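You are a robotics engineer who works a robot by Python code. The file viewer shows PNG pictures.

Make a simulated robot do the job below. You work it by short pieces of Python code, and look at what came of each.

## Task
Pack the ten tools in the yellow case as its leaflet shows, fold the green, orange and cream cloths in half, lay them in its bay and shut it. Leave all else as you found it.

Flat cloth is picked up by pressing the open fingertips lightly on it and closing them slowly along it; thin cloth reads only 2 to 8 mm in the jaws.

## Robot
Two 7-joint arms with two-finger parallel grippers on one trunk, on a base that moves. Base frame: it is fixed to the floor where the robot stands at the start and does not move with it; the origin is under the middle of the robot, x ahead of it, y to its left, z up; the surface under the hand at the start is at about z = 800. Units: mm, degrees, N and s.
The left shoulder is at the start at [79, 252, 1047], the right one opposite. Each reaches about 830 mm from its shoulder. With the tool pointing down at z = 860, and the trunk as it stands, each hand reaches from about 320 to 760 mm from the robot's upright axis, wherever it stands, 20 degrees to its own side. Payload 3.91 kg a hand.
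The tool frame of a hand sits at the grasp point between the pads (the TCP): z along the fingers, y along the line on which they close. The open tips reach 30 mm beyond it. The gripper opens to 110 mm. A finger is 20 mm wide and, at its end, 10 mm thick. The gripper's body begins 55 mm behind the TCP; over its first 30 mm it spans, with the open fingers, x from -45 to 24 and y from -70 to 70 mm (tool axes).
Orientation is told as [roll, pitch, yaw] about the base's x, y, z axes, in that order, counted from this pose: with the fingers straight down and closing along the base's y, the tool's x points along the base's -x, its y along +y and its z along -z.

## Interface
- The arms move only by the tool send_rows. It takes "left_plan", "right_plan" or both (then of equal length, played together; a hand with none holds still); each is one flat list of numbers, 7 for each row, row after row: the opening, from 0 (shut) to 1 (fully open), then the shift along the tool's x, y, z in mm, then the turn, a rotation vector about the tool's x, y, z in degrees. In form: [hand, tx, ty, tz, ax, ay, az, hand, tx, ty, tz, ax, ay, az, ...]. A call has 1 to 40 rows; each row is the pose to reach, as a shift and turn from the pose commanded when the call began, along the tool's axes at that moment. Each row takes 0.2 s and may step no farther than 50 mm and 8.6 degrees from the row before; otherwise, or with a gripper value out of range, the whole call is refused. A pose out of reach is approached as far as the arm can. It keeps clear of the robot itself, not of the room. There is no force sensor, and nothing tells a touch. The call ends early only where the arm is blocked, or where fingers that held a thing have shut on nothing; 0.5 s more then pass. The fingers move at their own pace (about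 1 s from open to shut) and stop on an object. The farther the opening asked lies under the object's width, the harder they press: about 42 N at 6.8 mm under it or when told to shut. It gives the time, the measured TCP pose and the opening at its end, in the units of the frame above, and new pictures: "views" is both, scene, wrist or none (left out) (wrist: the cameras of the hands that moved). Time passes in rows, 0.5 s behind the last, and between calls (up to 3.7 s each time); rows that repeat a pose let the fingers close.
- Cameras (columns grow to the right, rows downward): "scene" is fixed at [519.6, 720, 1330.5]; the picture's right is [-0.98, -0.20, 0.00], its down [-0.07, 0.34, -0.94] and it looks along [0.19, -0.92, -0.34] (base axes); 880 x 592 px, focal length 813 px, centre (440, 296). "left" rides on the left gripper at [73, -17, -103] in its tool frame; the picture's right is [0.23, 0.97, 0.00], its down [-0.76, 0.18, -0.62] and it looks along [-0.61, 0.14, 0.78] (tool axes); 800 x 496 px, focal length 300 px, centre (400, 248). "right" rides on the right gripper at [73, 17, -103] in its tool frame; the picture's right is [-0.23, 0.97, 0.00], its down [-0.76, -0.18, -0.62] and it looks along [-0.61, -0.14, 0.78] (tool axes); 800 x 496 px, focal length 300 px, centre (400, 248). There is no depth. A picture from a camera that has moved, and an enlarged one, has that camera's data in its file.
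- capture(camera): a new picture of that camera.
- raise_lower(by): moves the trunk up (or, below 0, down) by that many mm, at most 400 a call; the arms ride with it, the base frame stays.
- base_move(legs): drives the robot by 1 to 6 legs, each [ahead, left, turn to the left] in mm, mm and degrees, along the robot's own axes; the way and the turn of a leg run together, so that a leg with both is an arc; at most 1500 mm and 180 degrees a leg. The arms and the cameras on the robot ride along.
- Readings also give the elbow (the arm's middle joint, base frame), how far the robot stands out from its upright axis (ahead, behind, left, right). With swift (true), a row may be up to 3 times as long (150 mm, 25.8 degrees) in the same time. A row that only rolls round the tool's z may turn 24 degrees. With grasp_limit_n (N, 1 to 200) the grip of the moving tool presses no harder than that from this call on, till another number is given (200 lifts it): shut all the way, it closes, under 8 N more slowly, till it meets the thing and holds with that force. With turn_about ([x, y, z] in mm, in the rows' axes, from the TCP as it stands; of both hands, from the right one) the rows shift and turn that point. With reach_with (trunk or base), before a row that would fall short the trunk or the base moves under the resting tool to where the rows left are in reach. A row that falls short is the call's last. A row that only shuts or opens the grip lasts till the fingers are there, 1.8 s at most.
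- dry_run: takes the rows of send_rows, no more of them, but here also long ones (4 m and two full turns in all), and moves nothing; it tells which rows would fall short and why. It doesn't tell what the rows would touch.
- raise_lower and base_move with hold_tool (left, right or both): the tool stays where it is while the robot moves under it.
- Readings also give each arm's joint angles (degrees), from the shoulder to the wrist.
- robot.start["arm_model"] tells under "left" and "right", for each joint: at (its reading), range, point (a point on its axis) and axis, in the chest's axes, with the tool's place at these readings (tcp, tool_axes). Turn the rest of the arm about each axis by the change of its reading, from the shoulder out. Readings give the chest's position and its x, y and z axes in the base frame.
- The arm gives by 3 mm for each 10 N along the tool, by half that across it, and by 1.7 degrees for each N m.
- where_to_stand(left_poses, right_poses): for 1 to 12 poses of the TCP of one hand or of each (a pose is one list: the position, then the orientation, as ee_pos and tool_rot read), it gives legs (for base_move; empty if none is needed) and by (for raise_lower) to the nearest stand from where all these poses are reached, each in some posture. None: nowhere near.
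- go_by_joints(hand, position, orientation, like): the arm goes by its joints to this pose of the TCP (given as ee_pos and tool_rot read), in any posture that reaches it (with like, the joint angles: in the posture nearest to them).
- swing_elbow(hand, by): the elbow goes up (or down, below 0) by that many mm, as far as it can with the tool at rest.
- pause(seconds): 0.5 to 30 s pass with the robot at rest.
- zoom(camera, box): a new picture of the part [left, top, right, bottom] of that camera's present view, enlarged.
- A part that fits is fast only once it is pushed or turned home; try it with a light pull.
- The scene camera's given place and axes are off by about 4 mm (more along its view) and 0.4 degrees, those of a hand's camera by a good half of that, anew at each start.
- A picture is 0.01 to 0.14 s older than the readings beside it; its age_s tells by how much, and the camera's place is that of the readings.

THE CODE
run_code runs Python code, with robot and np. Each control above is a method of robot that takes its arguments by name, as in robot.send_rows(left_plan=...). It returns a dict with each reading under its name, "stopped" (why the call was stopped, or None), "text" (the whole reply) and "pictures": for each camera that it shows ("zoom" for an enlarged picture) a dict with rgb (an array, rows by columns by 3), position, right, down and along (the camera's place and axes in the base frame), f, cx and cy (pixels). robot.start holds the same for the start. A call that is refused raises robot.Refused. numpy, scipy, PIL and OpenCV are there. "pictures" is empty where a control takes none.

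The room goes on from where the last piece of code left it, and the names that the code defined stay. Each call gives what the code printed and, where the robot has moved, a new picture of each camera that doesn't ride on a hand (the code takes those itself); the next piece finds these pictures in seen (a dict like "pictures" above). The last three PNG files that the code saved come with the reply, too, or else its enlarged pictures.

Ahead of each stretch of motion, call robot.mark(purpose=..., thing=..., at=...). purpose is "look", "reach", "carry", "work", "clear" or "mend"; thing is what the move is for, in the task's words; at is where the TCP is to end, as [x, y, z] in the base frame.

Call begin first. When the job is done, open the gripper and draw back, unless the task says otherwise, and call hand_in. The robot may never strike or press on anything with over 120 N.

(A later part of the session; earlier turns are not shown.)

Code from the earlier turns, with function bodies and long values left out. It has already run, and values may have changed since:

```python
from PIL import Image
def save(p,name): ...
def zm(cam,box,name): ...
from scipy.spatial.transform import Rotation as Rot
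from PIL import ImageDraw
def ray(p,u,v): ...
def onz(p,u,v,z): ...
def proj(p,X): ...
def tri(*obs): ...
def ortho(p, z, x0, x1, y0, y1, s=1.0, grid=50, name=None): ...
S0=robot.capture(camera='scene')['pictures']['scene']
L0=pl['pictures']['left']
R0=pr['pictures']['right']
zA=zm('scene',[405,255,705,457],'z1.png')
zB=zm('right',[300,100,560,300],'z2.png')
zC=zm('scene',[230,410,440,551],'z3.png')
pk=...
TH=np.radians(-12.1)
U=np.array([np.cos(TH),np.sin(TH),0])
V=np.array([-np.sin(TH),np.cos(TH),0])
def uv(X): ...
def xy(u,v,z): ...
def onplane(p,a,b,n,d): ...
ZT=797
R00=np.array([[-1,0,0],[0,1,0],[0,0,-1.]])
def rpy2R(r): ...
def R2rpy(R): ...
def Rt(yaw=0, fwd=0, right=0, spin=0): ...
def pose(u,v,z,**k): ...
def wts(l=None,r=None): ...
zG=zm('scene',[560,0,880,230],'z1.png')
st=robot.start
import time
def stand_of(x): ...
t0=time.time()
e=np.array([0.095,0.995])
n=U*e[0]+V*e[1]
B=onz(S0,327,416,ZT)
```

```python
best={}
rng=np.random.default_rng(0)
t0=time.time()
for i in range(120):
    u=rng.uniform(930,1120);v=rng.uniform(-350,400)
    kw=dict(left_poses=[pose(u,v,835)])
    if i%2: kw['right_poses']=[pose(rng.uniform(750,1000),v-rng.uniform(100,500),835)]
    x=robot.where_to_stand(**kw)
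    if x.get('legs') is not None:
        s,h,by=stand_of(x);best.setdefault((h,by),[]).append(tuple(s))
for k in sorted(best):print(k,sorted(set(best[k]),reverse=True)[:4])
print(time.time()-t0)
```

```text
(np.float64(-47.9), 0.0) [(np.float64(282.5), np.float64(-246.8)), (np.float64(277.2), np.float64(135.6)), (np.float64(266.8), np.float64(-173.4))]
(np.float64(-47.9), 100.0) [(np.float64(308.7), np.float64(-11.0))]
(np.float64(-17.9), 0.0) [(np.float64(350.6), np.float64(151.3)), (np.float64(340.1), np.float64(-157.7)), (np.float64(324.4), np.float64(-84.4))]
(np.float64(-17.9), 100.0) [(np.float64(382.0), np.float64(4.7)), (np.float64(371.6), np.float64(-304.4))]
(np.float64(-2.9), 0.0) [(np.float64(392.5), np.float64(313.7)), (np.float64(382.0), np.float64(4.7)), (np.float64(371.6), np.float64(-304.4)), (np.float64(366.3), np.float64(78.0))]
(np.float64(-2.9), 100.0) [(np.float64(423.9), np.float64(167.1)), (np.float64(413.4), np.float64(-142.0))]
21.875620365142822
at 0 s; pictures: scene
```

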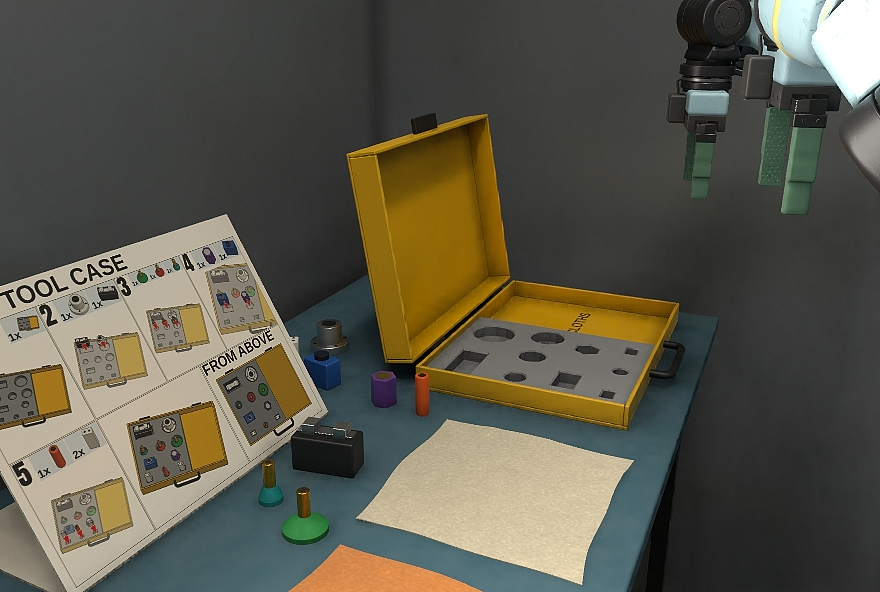

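```python
from scipy.optimize import least_squares
AM=robot.start['arm_model']
def rodr(a,t):
    K=np.array([[0,-a[2],a[1]],[a[2],0,-a[0]],[-a[1],a[0],0]]);return np.eye(3)+np.sin(t)*K+(1-np.cos(t))*K@K
MOD={}
for h in AM:
    m=AM[h];ax=np.array(m['axis']);ax/=np.linalg.norm(ax,axis=1)[:,None]
    Ta=np.array(m['tool_axes']).T;uu,_,vv=np.linalg.svd(Ta)
    MOD[h]=dict(at=np.array(m['at']),ax=ax,pt=np.array(m['point']),tcp=np.array(m['tcp']),R=uu@vv,rng=np.array(m['range']))
def fk(h,q,ch):
    m=MOD[h];R=ch[1].copy();t=ch[0].copy();pts=[];axs=[]
    for i in range(7):
        pts.append(R@m['pt'][i]+t);axs.append(R@m['ax'][i])
        Ri=rodr(m['ax'][i],np.radians(q[i]-m['at'][i]));t=t+R@(m['pt'][i]-Ri@m['pt'][i]);R=R@Ri
    return R@m['tcp']+t,R@m['R'],np.array(pts),np.array(axs)
CH0=np.array(st['chest axes']).T
def chest_at(u,v,hd):
    Rz=Rot.from_euler('z',hd+np.degrees(TH),degrees=True).as_matrix()
    return (xy(u,v,0)+Rz@np.array([63,0,1058.]),Rz@CH0)
def chest_of(r):return (np.array(r['chest position'],float),np.array(r['chest axes']).T)
def ik(h,P,R,ch,q0,it=60,ez=None):
    q=np.array(q0,float);rg=MOD[h]['rng']
    for k in range(it):
        p,Rc,pts,axs=fk(h,q,ch)
        e=np.r_[P-p,200*Rot.from_matrix(R@Rc.T).as_rotvec()]
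        J=np.vstack([np.cross(axs,p-pts).T,200*axs.T])
        if ez is not None:
            Je=np.cross(axs,pts[3]-pts)[:,2]*np.array([1,1,1,0,0,0,0]);J=np.vstack([J,0.3*Je]);e=np.r_[e,0.3*(ez-pts[3][2])]
        if np.linalg.norm(e)<0.05:break
        dq=np.degrees(J.T@np.linalg.solve(J@J.T+25*np.eye(len(e)),e));dq*=min(1,15/np.abs(dq).max())
        q=np.clip(q+dq,rg[:,0]+1,rg[:,1]-1)
    return q,np.linalg.norm(e[:6]),pts
# obstacles as boxes (centre, axes as columns, half sizes)
Zh=np.array([0,0,1.])
def box(c,ax,hs):return (np.array(c,float),np.array(ax,float).T,np.array(hs,float))
a=np.radians(9);lu=U*np.sin(a)+Zh*np.cos(a);ln=U*np.cos(a)-Zh*np.sin(a)
lb=xy(823.6,-370,836.6)
OB={'lidback':box(lb+lu*153+ln*45,[ln,V,lu],[4,214,154]),'lidL':box(lb+lu*153+ln*24+V*211,[ln,V,lu],[24,3,154]),'lidR':box(lb+lu*153+ln*24-V*211,[ln,V,lu],[24,3,154]),
'lidT':box(lb+lu*303+ln*24,[ln,V,lu],[24,214,3]),'lidB':box(lb+lu*3+ln*24,[ln,V,lu],[24,214,3]),'tab':box(lb+lu*322+ln*20,[ln,V,lu],[6,28,18])}
b0=xy(893,-28,797);e1=n/np.linalg.norm(n);e2=xy(1041.6,-42.6,1061.3)-b0;Ll=np.linalg.norm(e2);e2/=Ll
OB['leaflet']=box(b0+e1*215+e2*Ll/2,[e1,e2,np.cross(e1,e2)],[215,Ll/2,4])
OB['wall']=box(xy(500,-790,1000),[U,V,Zh],[1500,50,1000])
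def sdist(P,b):
    d=np.abs((P-b[0])@b[1])-b[2];return np.linalg.norm(np.maximum(d,0),axis=-1)+np.minimum(d.max(-1),0)
def hand_pts(h,op=110):
    sg=1 if h=='right' else -1;L=[]
    for x in(-45,-10,24):
        for y in(-70,-35,0,35,70):
            for z in(-55,-85,-110):L.append((x,y*(1 if z>-100 else .85),z,0))
    for s in(-1,1):
        for x in(-10,10):
            L+= [(x,s*(op/2+10),30,0),(x,s*(op/2+16),0,0),(x,s*(op/2+20),-50,0)]
    L+=[(78,17*sg,-110,30),(50,10*sg,-130,22),(0,0,-130,42),(0,0,-160,45),(0,0,-190,58)]
    return np.array(L,float)
def clear(h,P,R,pts=None,op=110,obs=None):
    H=hand_pts(h,op);X=P+H[:,:3]@R.T;r=H[:,3]
    if pts is not None:
        s=np.linspace(0,1,10)[:,None]
        X=np.vstack([X,pts[5]+(pts[3]-pts[5])*s,pts[3]+(pts[1]-pts[3])*s]);r=np.r_[r,np.full(10,52),np.full(10,60)]
    d={k:float((sdist(X,b)-r).min()) for k,b in (obs or OB).items()};k=min(d,key=d.get)
    return round(d[k]),k
for nm,q in {'blk1':(265,250),'blk2':(521,291),'blk3':(563,229),'green':(316,512),'teal':(172,379)}.items():print(nm,uv(onz(zC,*q,ZT)))
for k,(a_,b_) in pk.items():print(k,uv(onz(zA,*a_,822)),uv(onz(zB,*b_,820)))
ql=np.array(st['left_joint angles'])
for stand in [(350,-100,-15),(340,-40,-20),(310,-20,-33),(310,-80,-33),(280,0,-48)]:
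    ch=chest_at(*stand);print(stand,uv(fk('left',ql,ch)[2][1]))
    for nm,(u,v,z,k) in {'flange0':(1007,-227,850,dict(yaw=-60)),'flange20':(1007,-227,850,dict(yaw=-70,fwd=20)),'flange30':(1007,-227,850,dict(yaw=-60,fwd=30)),'white':(1040,-150,850,dict(yaw=-30)),'blk':(830,85,845,dict(yaw=12)),'green':(785,197,850,dict(yaw=0)),'pblk':(760,-235,850,dict(yaw=-90)),'pwL':(552,-205,850,dict(yaw=-90)),'pwL0':(552,-205,850,dict(yaw=0)),'pwR':(552,-365,850,dict(yaw=-90))}.items():
        o=[]
        for ez in (1050,1130,1210):
            P=xy(u,v,z);R=Rt(**k);q,e,pts=ik('left',P,R,ch,ql,ez=ez);q,e,pts=ik('left',P,R,ch,q)
            o.append((round(e),int(pts[3][2]),clear('left',P,R,pts)))
        print('  ',nm,o,q.round())
```

```text
blk1 [860.5 104.  797. ]
blk2 [782.4  93.1 797. ]
blk3 [787.2  59.7 797. ]
green [780.4 203.  797. ]
teal [847.8 168.6 797. ]
flange [ 763.2 -334.9  822. ] [ 773.7 -344.8  820. ]
green [ 678.9 -353.3  822. ] [ 688.9 -363.9  820. ]
red [ 679.8 -275.   822. ] [ 689.7 -284.1  820. ]
teal [ 681.1 -196.9  822. ] [ 689.7 -204.6  820. ]
hex [ 610.1 -334.8  822. ] [ 619.4 -344.5  820. ]
orange [ 546.8 -276.7  822. ] [ 555.1 -283.9  820. ]
wR [ 546.2 -354.2  822. ] [ 555.7 -364.6  820. ]
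wL [ 547.8 -196.7  822. ] [ 555.5 -204.3  820. ]
blue_c1 [ 631.  -243.7  822. ] [ 638.4 -196.3  820. ]
blue_c2 [ 593.3 -245.1  822. ] [ 602.1 -196.9  820. ]
blk_c [ 787.1 -260.3  822. ] [ 797.9 -267.   820. ]
caseFLtop [ 515.  -175.1  822. ] [ 521.8 -155.5  820. ]
caseFLbot [ 503.1 -109.3  822. ] [ 512.3 -167.1  820. ]
(350, -100, -15) [ 492.3  122.8 1047.1]
   flange0 [(49, 1044, (-17, 'lidback')), (50, 1052, (-18, 'lidback')), (348, 1064, (-16, 'leaflet'))] [ 137.    2. -146.   20.   37.  109. -171.]
   flange20 [(52, 1034, (13, 'lidback')), (52, 1037, (13, 'lidback')), (52, 1039, (13, 'lidback'))] [ 122.   16.  -91.   65.  -88.   68. -171.]
   flange30 [(0, 1049, (0, 'lidback')), (0, 1123, (0, 'lidback')), (1, 1125, (0, 'lidback'))] [ 140.   16. -124.   77.  -70.   37. -171.]
   white [(0, 1049, (12, 'leaflet')), (0, 1126, (30, 'leaflet')), (0, 1126, (30, 'leaflet'))] [ 141.    1. -146.   46.  -35.   69. -170.]
   blk [(0, 1049, (44, 'leaflet')), (0, 1129, (44, 'leaflet')), (0, 1168, (44, 'leaflet'))] [ 167.   56. -146.  127.  -80.   63.  -96.]
   green [(0, 1049, (111, 'leaflet')), (0, 1033, (111, 'leaflet')), (0, 1033, (111, 'leaflet'))] [ 169.   93. -136.  135.  -92.   91. -122.]
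   pblk [(0, 1050, (8, 'lidB')), (0, 1129, (8, 'lidB')), (0, 1198, (8, 'lidB'))] [ 153.    1. -123.  103.  -63.   56. -171.]
   pwL [(0, 1049, (92, 'lidL')), (0, 1129, (101, 'lidL')), (0, 1209, (135, 'lidL'))] [ 155.   -9. -106.  128.  -75.   55. -126.]
   pwL0 [(0, 1049, (92, 'lidL')), (0, 1129, (101, 'lidL')), (0, 1209, (135, 'lidL'))] [ 155.   -9. -106.  128.  -75.   55.  -36.]
   pwR [(24, 1045, (67, 'lidL')), (28, 1091, (77, 'lidL')), (35, 1126, (89, 'lidL'))] [ 139.  -22. -100.   91.  -75.   73. -141.]
(340, -40, -20) [ 501.1  169.5 1047.1]
   flange0 [(79, 1045, (-33, 'lidL')), (82, 1049, (-34, 'lidL')), (129, 992, (-36, 'lidL'))] [ 108.  -19.    4.   29.  163.  102. -171.]
   flange20 [(50, 1035, (14, 'lidback')), (50, 1038, (14, 'lidback')), (50, 1040, (14, 'lidback'))] [ 122.   13.  -92.   58.  -88.   68. -171.]
   flange30 [(0, 1049, (0, 'lidback')), (0, 1128, (0, 'lidback')), (0, 1129, (0, 'lidback'))] [ 141.   12. -129.   71.  -64.   35. -171.]
   white [(0, 1049, (14, 'leaflet')), (0, 1103, (27, 'leaflet')), (0, 1103, (27, 'leaflet'))] [ 137.   -1. -146.   37.  -34.   73. -169.]
   blk [(0, 1050, (44, 'leaflet')), (0, 1129, (44, 'leaflet')), (0, 1181, (44, 'leaflet'))] [ 167.   52. -146.  127.  -79.   60.  -89.]
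   green [(0, 1047, (111, 'leaflet')), (0, 1047, (111, 'leaflet')), (0, 1047, (111, 'leaflet'))] [ 169.   90. -138.  138.  -91.   89. -112.]
   pblk [(0, 1050, (8, 'lidB')), (0, 1129, (8, 'lidB')), (0, 1182, (8, 'lidB'))] [ 150.   -1. -122.   94.  -61.   60. -171.]
   pwL [(0, 1049, (107, 'lidL')), (0, 1129, (117, 'lidL')), (0, 1209, (154, 'lidL'))] [ 155.  -12. -109.  119.  -70.   55. -131.]
   pwL0 [(0, 1049, (107, 'lidL')), (0, 1129, (117, 'lidL')), (0, 1209, (154, 'lidL'))] [ 155.  -12. -109.  119.  -70.   55.  -41.]
   pwR [(52, 1042, (90, 'lidL')), (54, 1073, (95, 'lidL')), (58, 1098, (102, 'lidL'))] [ 134.  -22.  -99.   78.  -78.   79. -146.]
(310, -20, -33) [ 514.1  147.9 1047.1]
   flange0 [(35, 1044, (-11, 'lidback')), (36, 1057, (-12, 'lidback')), (36, 1057, (-12, 'lidback'))] [ 126.   16. -100.   42.  -82.   86. -171.]
   flange20 [(36, 1040, (16, 'lidback')), (36, 1048, (16, 'lidback')), (36, 1051, (16, 'lidback'))] [ 125.   31.  -96.   67.  -86.   65. -171.]
   flange30 [(0, 1049, (0, 'lidback')), (0, 1129, (0, 'lidback')), (0, 1160, (0, 'lidback'))] [ 149.   24. -143.   78.  -58.   29. -171.]
   white [(0, 1049, (3, 'leaflet')), (0, 1129, (23, 'leaflet')), (0, 1129, (23, 'leaflet'))] [ 142.   18. -146.   51.  -41.   69. -164.]
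   blk [(0, 1050, (44, 'leaflet')), (0, 1089, (44, 'leaflet')), (0, 1089, (44, 'leaflet'))] [ 169.   79. -142.  131.  -88.   80.  -87.]
   green [(0, 1050, (111, 'leaflet')), (0, 1129, (111, 'leaflet')), (0, 1069, (111, 'leaflet'))] [ 110.  109.  -81.  140.  -90.   84. -115.]
   pblk [(0, 1050, (8, 'lidB')), (0, 1129, (8, 'lidB')), (0, 1209, (8, 'lidB'))] [ 156.   10. -133.  101.  -57.   53. -171.]
   pwL [(0, 1049, (84, 'lidL')), (0, 1129, (94, 'lidL')), (0, 1209, (131, 'lidL'))] [ 155.    0. -114.  124.  -73.   55. -126.]
   pwL0 [(0, 1049, (84, 'lidL')), (0, 1129, (94, 'lidL')), (0, 1209, (131, 'lidL'))] [ 155.    0. -114.  124.  -73.   55.  -36.]
   pwR [(0, 1049, (77, 'lidL')), (0, 1129, (108, 'lidL')), (1, 1197, (172, 'lidL'))] [ 156.  -22. -122.   85.  -47.   56. -154.]
(310, -80, -33) [ 514.1   87.9 1047.1]
   flange0 [(18, 1046, (-3, 'lidback')), (20, 1068, (-5, 'lidback')), (21, 1073, (-5, 'lidback'))] [ 129.   28. -104.   60.  -79.   83. -171.]
   flange20 [(35, 1042, (16, 'lidback')), (35, 1053, (16, 'lidback')), (35, 1057, (16, 'lidback'))] [ 126.   42.  -98.   78.  -86.   64. -171.]
   flange30 [(0, 1049, (0, 'lidback')), (0, 1129, (0, 'lidback')), (0, 1169, (0, 'lidback'))] [ 153.   33. -146.   88.  -64.   27. -170.]
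   white [(0, 1050, (1, 'leaflet')), (0, 1129, (19, 'leaflet')), (0, 1148, (24, 'leaflet'))] [ 147.   28. -146.   63.  -47.   66. -162.]
   blk [(0, 1049, (44, 'leaflet')), (0, 1021, (44, 'leaflet')), (0, 1021, (44, 'leaflet'))] [ 169.   96. -136.  132.  -93.   93.  -97.]
   green [(0, 1049, (111, 'leaflet')), (0, 1129, (111, 'leaflet')), (0, 1209, (111, 'leaflet'))] [  66.  128.  -58.  137.  -80.   55. -132.]
   pblk [(0, 1050, (8, 'lidB')), (0, 1129, (8, 'lidB')), (0, 1209, (8, 'lidB'))] [ 157.   21. -133.  113.  -66.   54. -165.]
   pwL [(0, 1049, (53, 'lidL')), (0, 1129, (61, 'lidL')), (0, 1209, (99, 'lidL'))] [ 154.    7. -113.  136.  -79.   55. -118.]
   pwL0 [(0, 1049, (53, 'lidL')), (0, 1129, (61, 'lidL')), (0, 1209, (99, 'lidL'))] [ 154.    7. -113.  136.  -79.   55.  -28.]
   pwR [(0, 1049, (37, 'lidL')), (0, 1129, (66, 'lidL')), (0, 1209, (137, 'lidL'))] [ 156.  -13. -118.  101.  -58.   53. -142.]
(280, 0, -48) [ 520.6  109.4 1047.1]
   flange0 [(16, 1047, (-2, 'lidback')), (19, 1073, (-4, 'lidback')), (19, 1076, (-4, 'lidback'))] [ 131.   40. -109.   57.  -77.   82. -171.]
   flange20 [(29, 1045, (17, 'lidback')), (30, 1064, (16, 'lidback')), (30, 1067, (16, 'lidback'))] [ 130.   53. -105.   77.  -84.   62. -171.]
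   flange30 [(0, 1049, (0, 'lidback')), (0, 1129, (0, 'lidback')), (0, 1148, (0, 'lidback'))] [ 154.   48. -146.   86.  -74.   33. -164.]
   white [(0, 1050, (-1, 'leaflet')), (0, 1129, (17, 'leaflet')), (0, 1136, (19, 'leaflet'))] [ 148.   41. -146.   62.  -53.   68. -158.]
   blk [(0, 1050, (44, 'leaflet')), (0, 1130, (44, 'leaflet')), (0, 1036, (44, 'leaflet'))] [129. 106. -97. 133. -92.  90. -93.]
   green [(0, 1049, (111, 'leaflet')), (0, 1129, (111, 'leaflet')), (0, 1209, (111, 'leaflet'))] [  77.  136.  -73.  140.  -81.   56. -126.]
   pblk [(0, 1050, (8, 'lidB')), (0, 1129, (8, 'lidB')), (0, 1209, (8, 'lidB'))] [ 160.   29. -141.  109.  -64.   54. -165.]
   pwL [(0, 1050, (57, 'lidL')), (0, 1129, (66, 'lidL')), (0, 1209, (105, 'lidL'))] [ 156.   16. -121.  132.  -77.   55. -119.]
   pwL0 [(0, 1049, (57, 'lidL')), (0, 1129, (66, 'lidL')), (0, 1209, (105, 'lidL'))] [ 156.   16. -121.  132.  -77.   55.  -29.]
   pwR [(0, 1050, (46, 'lidL')), (0, 1129, (75, 'lidL')), (0, 1209, (150, 'lidL'))] [ 156.   -5. -128.   95.  -53.   53. -146.]
at 0 s; pictures: none, as the robot has not moved
```

```python
def Raz(az,tilt,spin=0):
    # fingers lean toward azimuth az (table frame) by tilt; spin 0: camera on the low/near side, 180: camera on the upper side
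    return Rt(yaw=az,fwd=tilt,spin=spin)
def margin(h,q):
    rg=MOD[h]['rng'];return round(float(np.minimum(q-rg[:,0],rg[:,1]-q).min()))
t0=time.time()
qs=np.array([140,15,-110,75,-65,50,0.])
for stand in [(370,-160,-5),(345,-160,-15),(345,-100,-15),(325,-130,-25),(325,-70,-25),(300,-100,-35),(300,-40,-35)]:
    ch=chest_at(*stand);res=[]
    for az in (-50,-65,-80,-95):
        for tilt in (15,25,35):
            for spin in (90,135,180,225):
                P=xy(1007,-227,850);R=Raz(az,tilt,spin);o=[]
                for ez in (1080,1160):
                    q,e,pts=ik('left',P,R,ch,qs,ez=ez,it=25);q,e,pts=ik('left',P,R,ch,q,it=10)
                    o.append(clear('left',P,R,pts,op=60)[0] if e<1 else -99)
                res.append((min(o),az,tilt,spin,q.round().astype(int).tolist()))
    res.sort(reverse=True);print(stand,uv(pts[1]))
    for t in (15,25,35):print('   ',[r for r in res if r[2]==t][:2])
print(time.time()-t0)
```

```text
(370, -160, -5) [ 471.4   84.1 1047.1]
    [(-18, -65, 15, 225, [147, -6, -144, 62, -28, 47, 21]), (-18, -65, 15, 180, [147, -6, -144, 62, -28, 47, -24])]
    [(9, -80, 25, 225, [147, -2, -145, 65, -14, 41, -6]), (9, -80, 25, 180, [147, -2, -145, 65, -14, 41, -51])]
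    [(14, -80, 35, 225, [147, 2, -145, 71, -2, 32, -19]), (14, -80, 35, 180, [147, 2, -145, 71, -2, 32, -65])]
(345, -160, -15) [ 487.3   62.8 1047.1]
    [(-3, -95, 15, 225, [147, 7, -146, 63, -24, 53, -13]), (-3, -95, 15, 180, [147, 7, -146, 63, -24, 53, -58])]
    [(15, -80, 25, 225, [147, 15, -141, 74, -31, 39, 3]), (15, -80, 25, 180, [147, 15, -141, 74, -30, 39, -42])]
    [(11, -80, 35, 225, [148, 19, -143, 78, -17, 30, -11]), (11, -80, 35, 180, [148, 19, -143, 78, -17, 30, -56])]
(345, -100, -15) [ 487.3  122.8 1047.1]
    [(-25, -50, 15, 225, [147, -2, -146, 62, -35, 46, 46]), (-25, -50, 15, 180, [147, -2, -146, 62, -35, 46, 1])]
    [(2, -65, 25, 225, [147, 6, -142, 70, -36, 35, 29]), (2, -65, 25, 180, [147, 6, -142, 70, -36, 35, -16])]
    [(8, -65, 35, 225, [147, 11, -141, 77, -39, 22, 29]), (8, -65, 35, 180, [147, 11, -141, 77, -39, 22, -16])]
(325, -130, -25) [ 503.8   64.7 1047.1]
    [(5, -95, 15, 225, [148, 20, -145, 69, -33, 52, -7]), (5, -95, 15, 180, [148, 20, -145, 69, -33, 52, -52])]
    [(20, -80, 25, 225, [149, 27, -142, 78, -38, 38, 10]), (20, -80, 25, 180, [149, 27, -142, 78, -38, 38, -35])]
    [(8, -65, 35, 225, [150, 32, -142, 89, -59, 22, 41]), (8, -65, 35, 180, [150, 32, -142, 89, -59, 22, -4])]
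(325, -70, -25) [ 503.8  124.7 1047.1]
    [(-10, -65, 15, 225, [147, 10, -146, 65, -37, 47, 31]), (-10, -65, 15, 180, [147, 10, -146, 65, -37, 47, -14])]
    [(18, -80, 25, 225, [148, 15, -146, 69, -26, 38, 6]), (18, -80, 25, 180, [148, 15, -146, 69, -26, 38, -39])]
    [(8, -65, 35, 225, [148, 22, -142, 82, -51, 22, 40]), (8, -65, 35, 180, [148, 22, -142, 82, -51, 22, -5])]
(300, -100, -35) [ 509.9   60.7 1047.1]
    [(10, -95, 15, 225, [150, 31, -146, 71, -39, 52, -3]), (10, -95, 15, 180, [150, 31, -146, 71, -39, 52, -48])]
    [(22, -80, 25, 225, [152, 38, -146, 81, -42, 38, 13]), (22, -80, 25, 180, [152, 38, -146, 81, -42, 38, -32])]
    [(-19, -50, 35, 225, [154, 42, -145, 95, -93, 27, 86]), (-19, -50, 35, 180, [154, 42, -145, 95, -93, 27, 41])]
(300, -40, -35) [ 509.9  120.7 1047.1]
    [(-7, -65, 15, 225, [148, 22, -146, 68, -44, 48, 36]), (-7, -65, 15, 180, [148, 22, -146, 68, -44, 48, -9])]
    [(5, -65, 25, 225, [150, 28, -145, 77, -50, 35, 40]), (5, -65, 25, 180, [150, 28, -145, 77, -50, 35, -5])]
    [(8, -65, 35, 225, [151, 32, -146, 84, -56, 22, 44]), (8, -65, 35, 180, [151, 32, -146, 84, -56, 22, -1])]
3.5616981983184814
at 0 s; pictures: none, as the robot has not moved
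```

```python
def ik3(h,P,R,ch,q0,q3,it=40):
    q=np.array(q0,float);q[2]=q3;rg=MOD[h]['rng'];idx=[0,1,3,4,5,6]
    for k in range(it):
        p,Rc,pts,axs=fk(h,q,ch)
        e=np.r_[P-p,200*Rot.from_matrix(R@Rc.T).as_rotvec()]
        if np.linalg.norm(e)<0.05:break
        J=np.vstack([np.cross(axs,p-pts).T,200*axs.T])[:,idx]
        dq=np.degrees(J.T@np.linalg.solve(J@J.T+25*np.eye(6),e));dq*=min(1,20/np.abs(dq).max())
        q[idx]+=dq;q=np.clip(q,rg[:,0]+1,rg[:,1]-1)
    return q,np.linalg.norm(e),pts
for stand in [(345,-160,-15),(325,-130,-25),(300,-100,-35)]:
    ch=chest_at(*stand);print(stand)
    for az,tilt,spin in [(-80,0,180),(-80,15,180),(-80,25,180),(-90,25,180),(-70,25,180),(-80,30,180),(-80,25,90),(-80,25,270)]:
        P=xy(1007,-227,850);R=Raz(az,tilt,spin);o=[]
        for q3 in (-140,-120,-100,-80):
            q,e,pts=ik3('left',P,R,ch,qs,q3)
            o.append((round(e),uv(pts[3]).round().astype(int).tolist(),clear('left',P,R,pts,op=60)))
        print('  ',az,tilt,spin,*o)
```

```text
(345, -160, -15)
   -80 0 180 (0, [797, -24, 1139], (-33, 'lidback')) (0, [811, 2, 1105], (-20, 'lidback')) (0, [818, 16, 1064], (-14, 'lidback')) (0, [817, 16, 1022], (-12, 'lidback'))
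   -80 15 180 (0, [801, 24, 1156], (-2, 'lidback')) (0, [815, 56, 1113], (6, 'lidback')) (0, [821, 72, 1064], (10, 'lidback')) (0, [820, 72, 1014], (12, 'lidback'))
   -80 25 180 (0, [802, 54, 1158], (16, 'lidback')) (0, [814, 88, 1110], (24, 'lidback')) (0, [819, 104, 1059], (26, 'leaflet')) (0, [816, 105, 1007], (21, 'leaflet'))
   -90 25 180 (0, [805, 48, 1150], (24, 'lidback')) (0, [816, 80, 1106], (26, 'leaflet')) (0, [820, 96, 1058], (20, 'leaflet')) (0, [817, 96, 1008], (14, 'leaflet'))
   -70 25 180 (0, [800, 56, 1164], (8, 'lidback')) (0, [813, 92, 1114], (12, 'lidback')) (0, [818, 109, 1060], (14, 'lidback')) (0, [816, 109, 1005], (15, 'lidback'))
   -80 30 180 (0, [803, 67, 1156], (27, 'lidback')) (0, [814, 102, 1107], (23, 'leaflet')) (0, [817, 118, 1055], (16, 'leaflet')) (0, [814, 119, 1002], (12, 'leaflet'))
   -80 25 90 (0, [802, 54, 1158], (2, 'lidback')) (0, [814, 88, 1110], (2, 'lidback')) (0, [819, 104, 1059], (2, 'lidback')) (0, [816, 105, 1007], (2, 'lidback'))
   -80 25 270 (0, [802, 54, 1158], (16, 'lidback')) (0, [814, 88, 1110], (24, 'lidback')) (0, [819, 104, 1059], (26, 'leaflet')) (0, [816, 105, 1007], (21, 'leaflet'))
(325, -130, -25)
   -80 0 180 (0, [814, -10, 1145], (-25, 'lidback')) (0, [829, 16, 1107], (-13, 'lidback')) (0, [836, 28, 1065], (-7, 'lidback')) (0, [835, 29, 1021], (-5, 'lidback'))
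   -80 15 180 (0, [818, 40, 1156], (4, 'lidback')) (0, [832, 69, 1112], (11, 'lidback')) (0, [837, 83, 1064], (15, 'lidback')) (0, [836, 83, 1016], (16, 'lidback'))
   -80 25 180 (0, [820, 70, 1155], (21, 'lidback')) (0, [830, 100, 1107], (27, 'lidback')) (0, [834, 114, 1058], (22, 'leaflet')) (0, [832, 115, 1010], (16, 'leaflet'))
   -90 25 180 (0, [822, 65, 1149], (29, 'lidback')) (0, [832, 94, 1104], (21, 'leaflet')) (0, [835, 107, 1058], (15, 'leaflet')) (0, [833, 108, 1011], (9, 'leaflet'))
   -70 25 180 (0, [818, 73, 1160], (11, 'lidback')) (0, [830, 104, 1110], (15, 'lidback')) (0, [833, 118, 1059], (16, 'lidback')) (0, [831, 119, 1009], (17, 'lidback'))
   -80 30 180 (0, [820, 84, 1152], (28, 'leaflet')) (0, [829, 114, 1103], (19, 'leaflet')) (0, [832, 128, 1054], (12, 'leaflet')) (0, [829, 130, 1006], (9, 'leaflet'))
   -80 25 90 (0, [820, 71, 1155], (2, 'lidback')) (0, [830, 100, 1107], (2, 'lidback')) (0, [834, 114, 1058], (2, 'lidback')) (0, [832, 115, 1010], (2, 'lidback'))
   -80 25 270 (0, [820, 70, 1155], (21, 'lidback')) (0, [830, 100, 1107], (27, 'lidback')) (0, [834, 114, 1058], (22, 'leaflet')) (0, [832, 115, 1010], (16, 'leaflet'))
(300, -100, -35)
   -80 0 180 (0, [824, -1, 1143], (-20, 'lidback')) (0, [837, 22, 1105], (-9, 'lidback')) (0, [842, 33, 1064], (-5, 'lidback')) (0, [842, 33, 1023], (-3, 'lidback'))
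   -80 15 180 (0, [828, 51, 1149], (7, 'lidback')) (0, [838, 76, 1105], (13, 'lidback')) (0, [843, 86, 1062], (16, 'lidback')) (0, [842, 87, 1019], (17, 'lidback'))
   -80 25 180 (0, [829, 83, 1145], (25, 'lidback')) (0, [837, 107, 1100], (26, 'leaflet')) (0, [839, 117, 1057], (21, 'leaflet')) (0, [837, 118, 1015], (15, 'leaflet'))
   -90 25 180 (0, [830, 77, 1141], (27, 'leaflet')) (0, [838, 100, 1098], (19, 'leaflet')) (0, [840, 111, 1056], (13, 'leaflet')) (0, [838, 112, 1015], (7, 'leaflet'))
   -70 25 180 (0, [827, 86, 1148], (13, 'lidback')) (0, [836, 110, 1101], (16, 'lidback')) (0, [838, 121, 1057], (17, 'lidback')) (0, [837, 122, 1014], (18, 'lidback'))
   -80 30 180 (0, [828, 97, 1141], (24, 'leaflet')) (0, [835, 121, 1096], (16, 'leaflet')) (0, [836, 131, 1053], (11, 'leaflet')) (0, [834, 133, 1012], (8, 'leaflet'))
   -80 25 90 (0, [829, 83, 1145], (2, 'lidback')) (0, [837, 107, 1100], (2, 'lidback')) (0, [839, 117, 1057], (2, 'lidback')) (0, [837, 119, 1015], (2, 'lidback'))
   -80 25 270 (0, [829, 83, 1145], (25, 'lidback')) (0, [837, 107, 1100], (26, 'leaflet')) (0, [839, 117, 1057], (21, 'leaflet')) (0, [837, 118, 1015], (15, 'leaflet'))
at 0 s; pictures: none, as the robot has not moved
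```

```python
from scipy.spatial.transform import Slerp
from scipy.interpolate import PchipInterpolator
LAST=robot.start
CMD={h:[np.array(LAST[h+'_ee_pos'],float),rpy2R(LAST[h+'_tool_rot']),1.0] for h in('left','right')}
def meas(h,r=None):
    r=r or LAST;return np.array(r[h+'_ee_pos'],float),rpy2R(r[h+'_tool_rot'])
def resync(h):
    CMD[h][0],CMD[h][1]=meas(h)
def dense(h,wps,rad=40,start=None):
    # wps: list of (P,R,opening mm) ; None keeps the former. Corners are rounded. returns dense arrays
    P0,R0_,o0=start or CMD[h];Ps=[P0];Rs=[R0_];Os=[o0]
    for w in wps:
        Ps.append(Ps[-1] if w[0] is None else np.array(w[0],float));Rs.append(Rs[-1] if len(w)<2 or w[1] is None else w[1]);Os.append(Os[-1] if len(w)<3 or w[2] is None else w[2]/110)
    Ps=np.array(Ps);n=len(Ps);rr=Rot.from_matrix(np.array(Rs))
    L=[max(np.linalg.norm(Ps[i+1]-Ps[i]),np.degrees((rr[i+1]*rr[i].inv()).magnitude())*3,1) for i in range(n-1)]
    s=np.r_[0,np.cumsum(L)];sl=Slerp(s,rr)
    t=np.unique(np.r_[np.linspace(0,s[-1],max(int(s[-1]/1.5),12))]);t[-1]=s[-1]
    lin=lambda x:np.stack([np.interp(x,s,Ps[:,k]) for k in range(3)],-1)
    P=lin(t);RR=sl(t).as_quat()
    for i in range(1,n-1):
        r=min(rad[i-1] if hasattr(rad,'__len__') else rad,L[i-1]*.48,L[i]*.48)
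        if r<1:continue
        m=np.abs(t-s[i])<r;a=((t[m]-s[i]+r)/(2*r))[:,None]
        P[m]=(1-a)**2*lin(s[i]-r)+2*a*(1-a)*Ps[i]+a**2*lin(s[i]+r)
        va=(sl(s[i]-r)*rr[i].inv()).as_rotvec();vb=(sl(s[i]+r)*rr[i].inv()).as_rotvec()
        if m.any():RR[m]=(Rot.from_rotvec((1-a)**2*va+a**2*vb)*rr[i]).as_quat()
    return P,Rot.from_quat(RR),np.interp(t,s,Os)
def timing(P,RR,v,w,vend,v0,acc):
    dp=np.linalg.norm(np.diff(P,axis=0),axis=1);dr=np.degrees((RR[1:]*RR[:-1].inv()).magnitude())
    ds=np.maximum(np.maximum(dp,dr*v/w),1e-6);S=np.r_[0,np.cumsum(ds)];mid=(S[1:]+S[:-1])/2
    sp=np.minimum(v,np.minimum(np.sqrt(v0**2+2*acc*mid),np.sqrt(vend**2+2*acc*(S[-1]-mid))))
    return np.r_[0,np.cumsum(ds/sp)]
def sample(D,T,N):
    P,RR,O=D;tt=np.linspace(0,T[-1],N+1)[1:];tt[-1]=T[-1]
    return [(np.array([np.interp(x,T,P[:,k]) for k in range(3)]),Slerp(T,RR)(x).as_matrix(),float(np.interp(x,T,O))) for x in tt]
def plan(h,wps,v=44,w=7.8,vend=5,v0=8,acc=12,rad=40,N=None):
    D=dense(h,wps,rad);T=timing(D[0],D[1],v,w,min(vend,v),min(v0,v),acc)
    return sample(D,T,N or max(1,int(np.ceil(T[-1]))))
def torows(h,ps,base=None):
    P0,R0_=(base or CMD[h])[:2];o=[]
    for P,R,op in ps:o+=[float(np.clip(op,0,1))]+[float(x) for x in R0_.T@(P-P0)]+[float(x) for x in np.degrees(Rot.from_matrix(R0_.T@R).as_rotvec())]
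    return o
def show(r=None,hs=('left','right')):
    r=r or LAST
    for h in hs:
        P,R=meas(h,r);print(h,'uv',uv(P),'err',(P-CMD[h][0]).round(1),round(float(np.degrees(Rot.from_matrix(R@CMD[h][1].T).magnitude())),2),'grip',r[h+'_grip_width'],'q',np.round(r[h+'_joint angles']).astype(int).tolist(),'elbow',uv(r[h+'_elbow']))
def run(pl_,dry=False,**kw):
    global LAST
    n=len(next(iter(pl_.values())))
    if dry:
        return robot.dry_run(**{h+'_plan':torows(h,p[:: int(np.ceil(n/39))]+[p[-1]] if n>40 else p) for h,p in pl_.items()})['text']
    k=int(np.ceil(n/40));m=int(np.ceil(n/k))
    for i in range(0,n,m):
        r=robot.send_rows(**{h+'_plan':torows(h,p[i:i+m]) for h,p in pl_.items()},**kw);LAST=r
        for h,p in pl_.items():CMD[h]=list(p[i:i+m][-1])
        bad=any(np.linalg.norm(meas(h)[0]-CMD[h][0])>8 for h in pl_)
        if r['stopped'] or bad:
            print('STOPPED',r['stopped'],r['text']);show(hs=list(pl_));raise RuntimeError('stopped')
    show(hs=list(pl_));return r
def mark(purpose,thing,at):robot.mark(purpose=purpose,thing=thing,at=[float(round(x,1)) for x in at])
def cap(c,name=None):
    p=robot.capture(camera=c)['pictures'][c]
    if name:save(p,name)
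    return p
Pr=np.array([390,-285,1110.]);Rr=Raz(12+14,25,0)
pr_=plan('right',[(Pr,Rr)])
print(len(pr_),run({'right':pr_},dry=True))
ch=chest_of(LAST);qr=np.array(LAST['right_joint angles'])
for ez in (1100,1150,1200,1250,1300,1350):
    q,e,pts=ik('right',Pr,Rr,ch,qr,ez=ez);print(ez,round(e,1),q.round(),pts[3].round(),'v at stand',round(-150-pts[3][0]*.342+pts[3][1]*.94))
q,e,pts=ik('right',Pr,Rr,ch,qr);print(q.round(),pts[3].round())
```

```text
7 every row is in reach
1100 0.0 [ -45.  116.  129.  128.  106. -109.   53.] [ 237. -542. 1100.] v at stand -740
1150 0.0 [-13. 111.  91. 128. 111. -96.  49.] [ 184. -552. 1150.] v at stand -732
1200 0.0 [ 19. 115.  54. 128. 116. -83.  43.] [ 135. -544. 1200.] v at stand -707
1250 0.0 [ 37. 125.  31. 128. 124. -71.  36.] [  91. -517. 1250.] v at stand -667
1300 0.0 [ 46. 138.  16. 128. 135. -59.  25.] [  51. -469. 1300.] v at stand -608
1350 32.9 [ 50. 146.   4. 128. 154. -48.   6.] [  30. -436. 1321.] v at stand -570
[ 32. 121.  38. 128. 121. -76.  39.] [ 106. -529. 1232.]
at 0 s; pictures: scene
```

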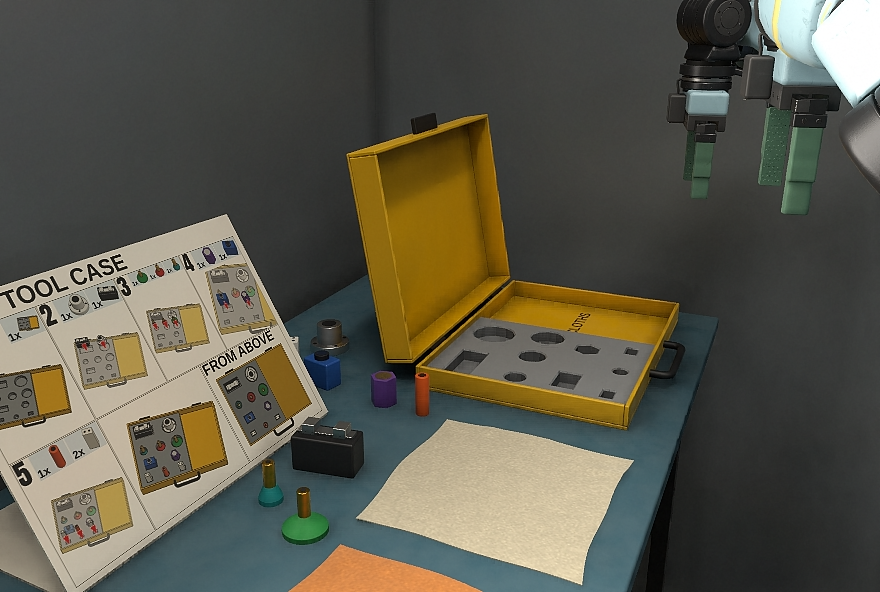

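```python
res=[]
for x in (380,430,480):
  for y in (-330,-290):
    for z in (1000,1050,1100):
      for ez in (1260,1290,1320):
        P=np.array([x,y,z*1.]);q,e,pts=ik('right',P,Rr,ch,qr,ez=ez)
        if e<1:
            f=lambda p:(round(328+p[0]*.927+p[1]*.375),round(-125-p[0]*.375+p[1]*.927))
            res.append((f(pts[3])[1],x,y,z,round(pts[3][2]),f(P),q.round().astype(int).tolist(),margin('right',q),int(np.abs(q-qr).max())))
for r in sorted(res,reverse=True):
    if r[0]>-610 and r[7]>6:print(r)
```

```text
(-572, 380, -330, 1100, 1290, (557, -573), [54, 138, 3, 129, 136, -58, 16], 9, 43)
(-577, 380, -330, 1050, 1290, (557, -573), [52, 138, -2, 135, 129, -49, 19], 9, 52)
(-586, 380, -290, 1100, 1290, (572, -536), [48, 136, 14, 131, 133, -59, 26], 11, 42)
(-590, 380, -290, 1050, 1290, (572, -536), [46, 136, 9, 137, 126, -51, 31], 7, 51)
(-599, 430, -330, 1100, 1290, (603, -592), [41, 135, 11, 121, 131, -58, 18], 12, 43)
(-602, 430, -330, 1050, 1290, (603, -592), [40, 136, 6, 127, 126, -50, 21], 11, 52)
(-607, 430, -290, 1100, 1290, (618, -555), [36, 135, 21, 123, 128, -60, 27], 12, 42)
(-608, 430, -330, 1000, 1290, (603, -592), [36, 136, 1, 132, 118, -41, 25], 11, 61)
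(-608, 380, -330, 1100, 1260, (557, -573), [52, 129, 9, 129, 129, -65, 23], 15, 37)
(-609, 430, -290, 1050, 1290, (618, -555), [34, 135, 16, 129, 122, -51, 31], 12, 50)
(-609, 380, -330, 1050, 1260, (557, -573), [52, 130, 2, 135, 123, -56, 25], 9, 45)
at 0 s; pictures: none, as the robot has not moved
```

```python
def gbj(h,P,R,like=None):
    global LAST
    kw={} if like is None else dict(like=[float(a) for a in like])
    r=robot.go_by_joints(hand=h,position=[float(a) for a in P],orientation=[float(a) for a in R2rpy(R)],**kw);LAST=r
    CMD[h][0]=np.array(P,float);CMD[h][1]=R
    if r['stopped']:print('STOPPED',r['text'])
    show(hs=[h]);return r
Pr=np.array([385,-315,1100.]);q,e,pts=ik('right',Pr,Rr,ch,qr,ez=1290);print(q.round(),e)
mark('look','the red and white tools',Pr)
r=gbj('right',Pr,Rr,q);print(r['text'])
R1=cap('right','r1.png')
ortho(R1,797,400,1300,-500,1000,0.9,name='a.png')
```

```text
[ 51. 137.   8. 129. 134. -59.  20.] 0.03776417300907356
right uv [ 442.8 -227.3 1099.8] err [ 0.3 -0.1 -0.2] 0.14 grip 110.2 q [50, 135, 10, 129, 132, -60, 22] elbow [ 138.8 -466.1 1282.9]
clock: 1.6
left_ee_pos: [362.1, -60.1, 1190.0]
left_tool_rot: [0.3, 0.1, 0.2]
left_grip_width: 110.2
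left_joint angles: [162.6, 0.1, -76.2, 77.3, -52.2, 109.0, -91.2]
left_elbow: [331.9, 222.9, 1264.0]
right_ee_pos: [385.3, -315.1, 1099.8]
right_tool_rot: [-0.1, -25.1, 13.9]
right_grip_width: 110.2
right_joint angles: [50.2, 134.7, 9.5, 129.1, 132.0, -60.0, 21.8]
right_elbow: [38.0, -484.8, 1282.9]
trunk travel left (down, up): [-309.0, 206.0]
robot x, y, heading: [-0.5, -0.5, -0.1]
stands out: [420.0, 310.0, 310.0, 570.0]
chest position: [62.7, 0.0, 1058.2]
chest axes: [[0.8374, 0.0, -0.5466], [0.0, 1.0, -0.0001], [0.5466, 0.0001, 0.8374]]
at 2 s; pictures: scene, r1.png, a.png
```

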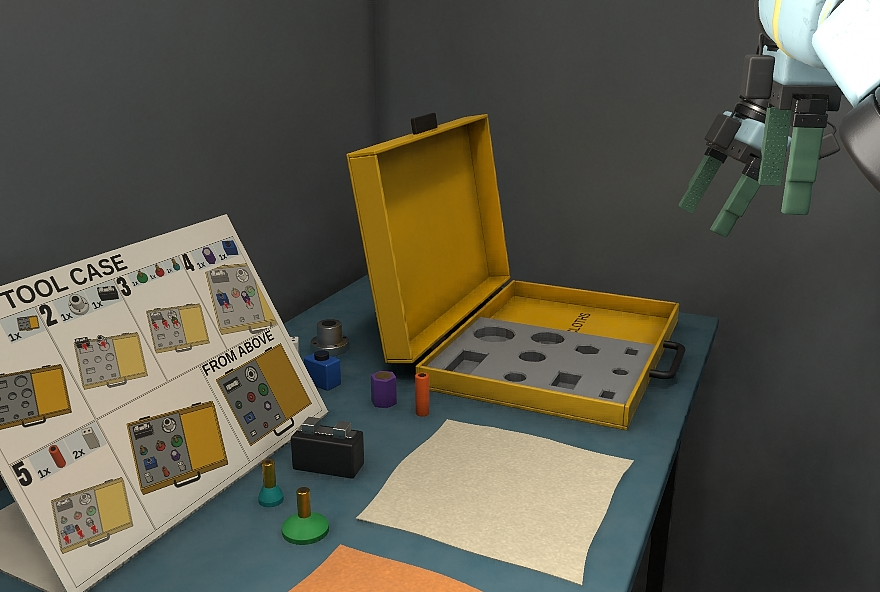

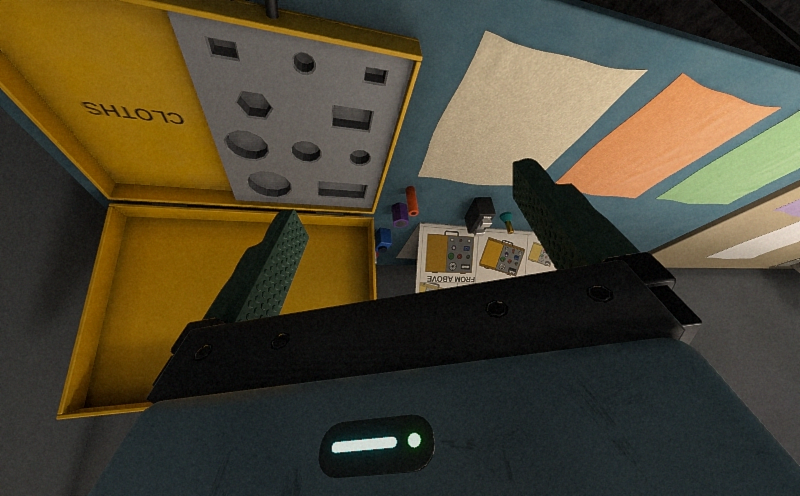

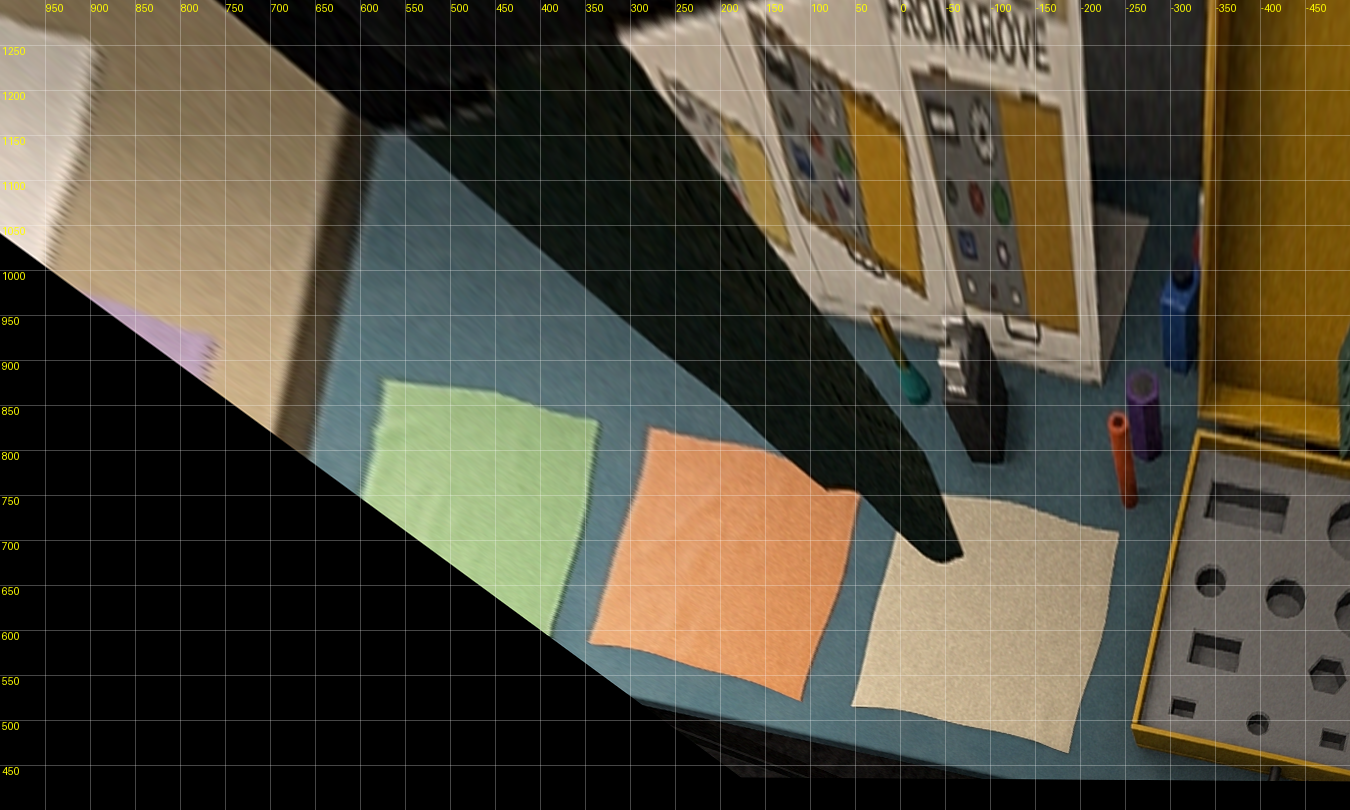

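```python
zI=zm('right',[345,180,478,280],'z1.png')
zJ=zm('right',[440,170,573,260],'z2.png')
```

```text
at 2 s; pictures: z1.png, z2.png
```

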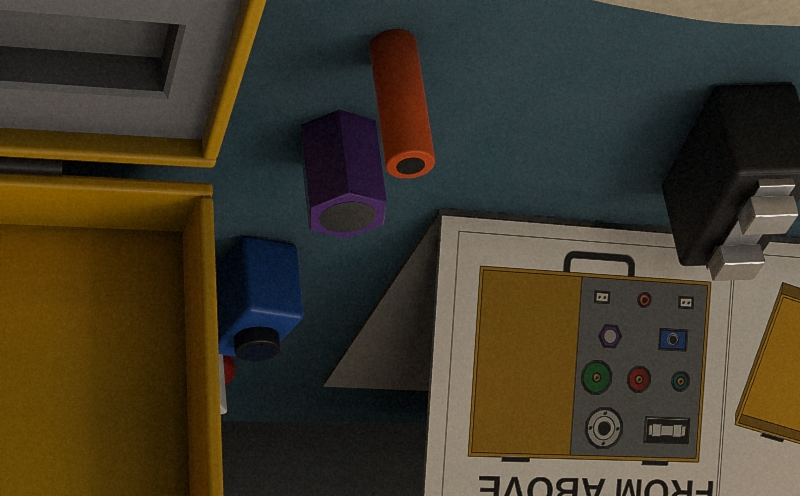

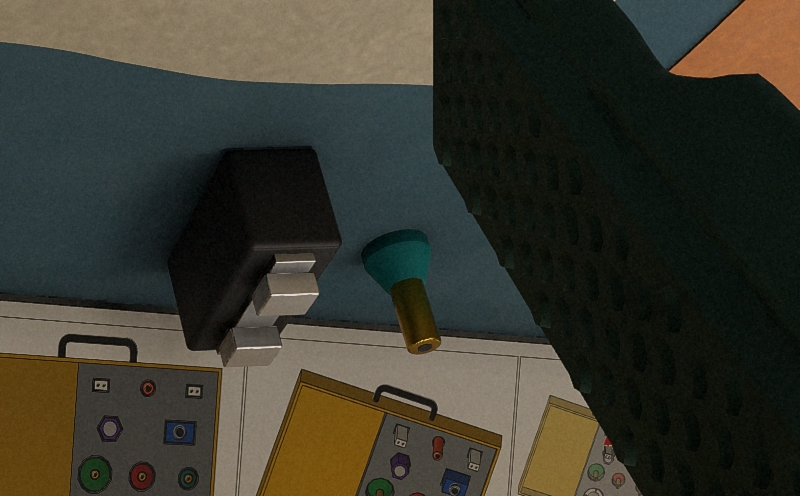

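```python
def drive_to(u,v,hd,hold=None,via=None):
    global LAST
    x,y,h=LAST['robot x, y, heading'];legs=[]
    for (uu,vv,hh) in (via or [])+[(u,v,hd)]:
        T=xy(uu,vv,0)[:2];h1=hh+np.degrees(TH);th=np.radians(h1-h);a=np.radians(h)+th/2
        d=T-np.array([x,y]);k=np.sinc(th/2/np.pi)
        legs.append([float((d[0]*np.cos(a)+d[1]*np.sin(a))/k),float((-d[0]*np.sin(a)+d[1]*np.cos(a))/k),float(h1-h)]);x,y,h=T[0],T[1],h1
    print('legs',np.round(legs,1))
    r=robot.base_move(legs=legs,**({'hold_tool':hold} if hold else {}));LAST=r
    for hh in CMD:resync(hh)
    x,y,h=r['robot x, y, heading'];print('stopped',r['stopped'],'stand',uv([x,y,0]),round(h-np.degrees(TH),1));show()
    return r
mark('reach','the tools',xy(641,-316,1190))
r=drive_to(328,-125,-22);print(r['text'])
L1=cap('left','l1.png');R2=cap('right','r1.png')
```

```text
legs [[343.  -96.7 -34. ]]
stopped None stand [ 326.7 -126.6    0. ] -22.1
left uv [ 638.1 -318.5 1189.7] err [0. 0. 0.] 0.0 grip 110.2 q [159, -1, -71, 77, -56, 112, -88] elbow [ 726.2  -54.  1249.2]
right uv [ 562.  -562.7 1099.8] err [0. 0. 0.] 0.0 grip 110.2 q [50, 135, 10, 129, 132, -60, 22] elbow [ 176.1 -587.  1282.9]
clock: 5.1
left_ee_pos: [557.2, -445.2, 1189.7]
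left_tool_rot: [0.3, 0.1, -34.3]
left_grip_width: 110.2
left_joint angles: [158.8, -1.0, -71.1, 77.3, -56.3, 112.4, -88.5]
left_elbow: [698.8, -205.0, 1249.2]
right_ee_pos: [431.6, -668.0, 1099.8]
right_tool_rot: [0.0, -25.0, -20.6]
right_grip_width: 110.2
right_joint angles: [50.2, 134.6, 9.6, 129.0, 132.1, -60.2, 21.9]
right_elbow: [49.1, -610.9, 1282.9]
trunk travel left (down, up): [-309.0, 205.0]
robot x, y, heading: [292.9, -192.3, -34.2]
stands out: [430.0, 310.0, 310.0, 570.0]
chest position: [344.2, -225.6, 1058.1]
chest axes: [[0.69, -0.4741, -0.5469], [0.5665, 0.8241, 0.0002], [0.4506, -0.31, 0.8372]]
at 5 s; pictures: scene, l1.png, r1.png
```

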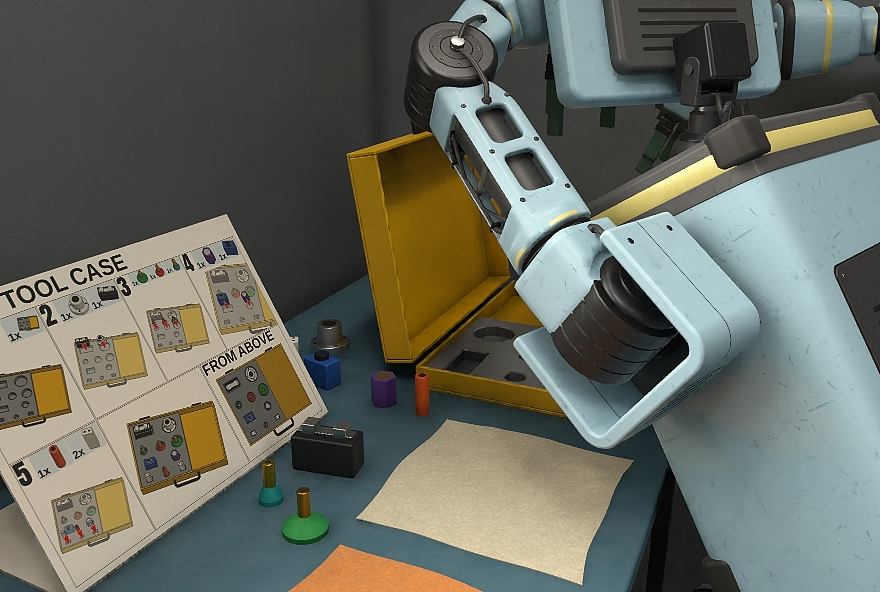

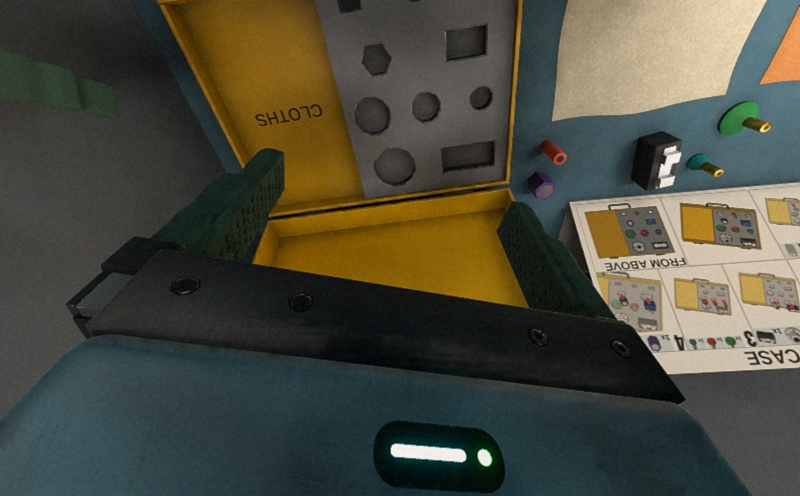

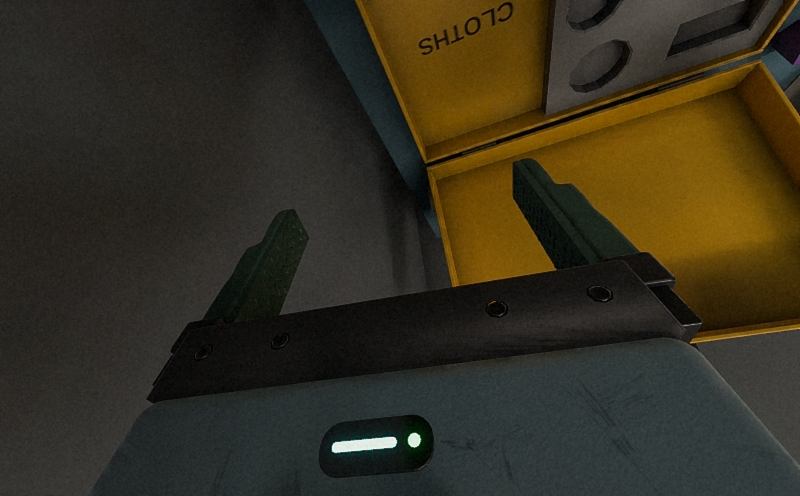

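```python
def overlay(p,segs,name=None,col=(255,0,0),pts=None):
    I=Image.fromarray(p['rgb']) if isinstance(p,dict) else None;D=ImageDraw.Draw(I)
    for s in segs:
        q=proj(p,np.array(s));D.line([tuple(x) for x in q],fill=col,width=1)
    for X in pts or []:
        q=proj(p,X);D.line([(q[0]-5,q[1]),(q[0]+5,q[1])],fill=(0,255,255));D.line([(q[0],q[1]-5),(q[0],q[1]+5)],fill=(0,255,255))
    if name:I.save(name)
    return I
def bright(p,g=0.55):
    q=dict(p);q['rgb']=(255*(p['rgb']/255.)**g).astype(np.uint8);return q
def fingers(h,w=None,r=None):
    P,R=meas(h,r);w=w or (r or LAST)[h+'_grip_width'];o=[]
    for s in(-1,1):
        y=s*w/2
        o.append([P+R@np.array(q) for q in[(-10,y,-30),(-10,y,30),(10,y,30),(10,y,-30)]])
        o.append([P+R@np.array(q) for q in[(10,y,30),(10,y+s*10,30),(10,y+s*10,10)]])
    return o
fa=zm('left',[190,130,323,260],'z1.png');fb=zm('left',[480,185,613,300],'z2.png')
overlay(bright(fa),fingers('left'),'z1.png');overlay(bright(fb),fingers('left'),'z2.png')
P,R=meas('left');print(R.T@(L1['position']-P),R.T@L1['right'],R.T@L1['down'],R.T@L1['along'])
print({k:v for k,v in fa.items() if k!='rgb'})
print(uv(onplane(seen['scene'],605,447,V,140)))
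```

```text
[  73.3218849   -17.52281291 -102.36533702] [ 0.2280254   0.9736431  -0.00130409] [-0.7613101   0.17749831 -0.62360886] [-0.60697755  0.14320203  0.78180233]
{'position': array([ 486.6, -418.9, 1292.1]), 'right': array([0.3603, 0.9328, 0.0068]), 'down': array([ 0.728 , -0.2857,  0.6232]), 'along': array([ 0.5833, -0.2196, -0.7821]), 'f': 1146.4, 'cx': 947.5, 'cy': 450.2, 'age_s': 0.026}
[482.7 140.  936.8]
at 5 s; pictures: z1.png, z2.png
```

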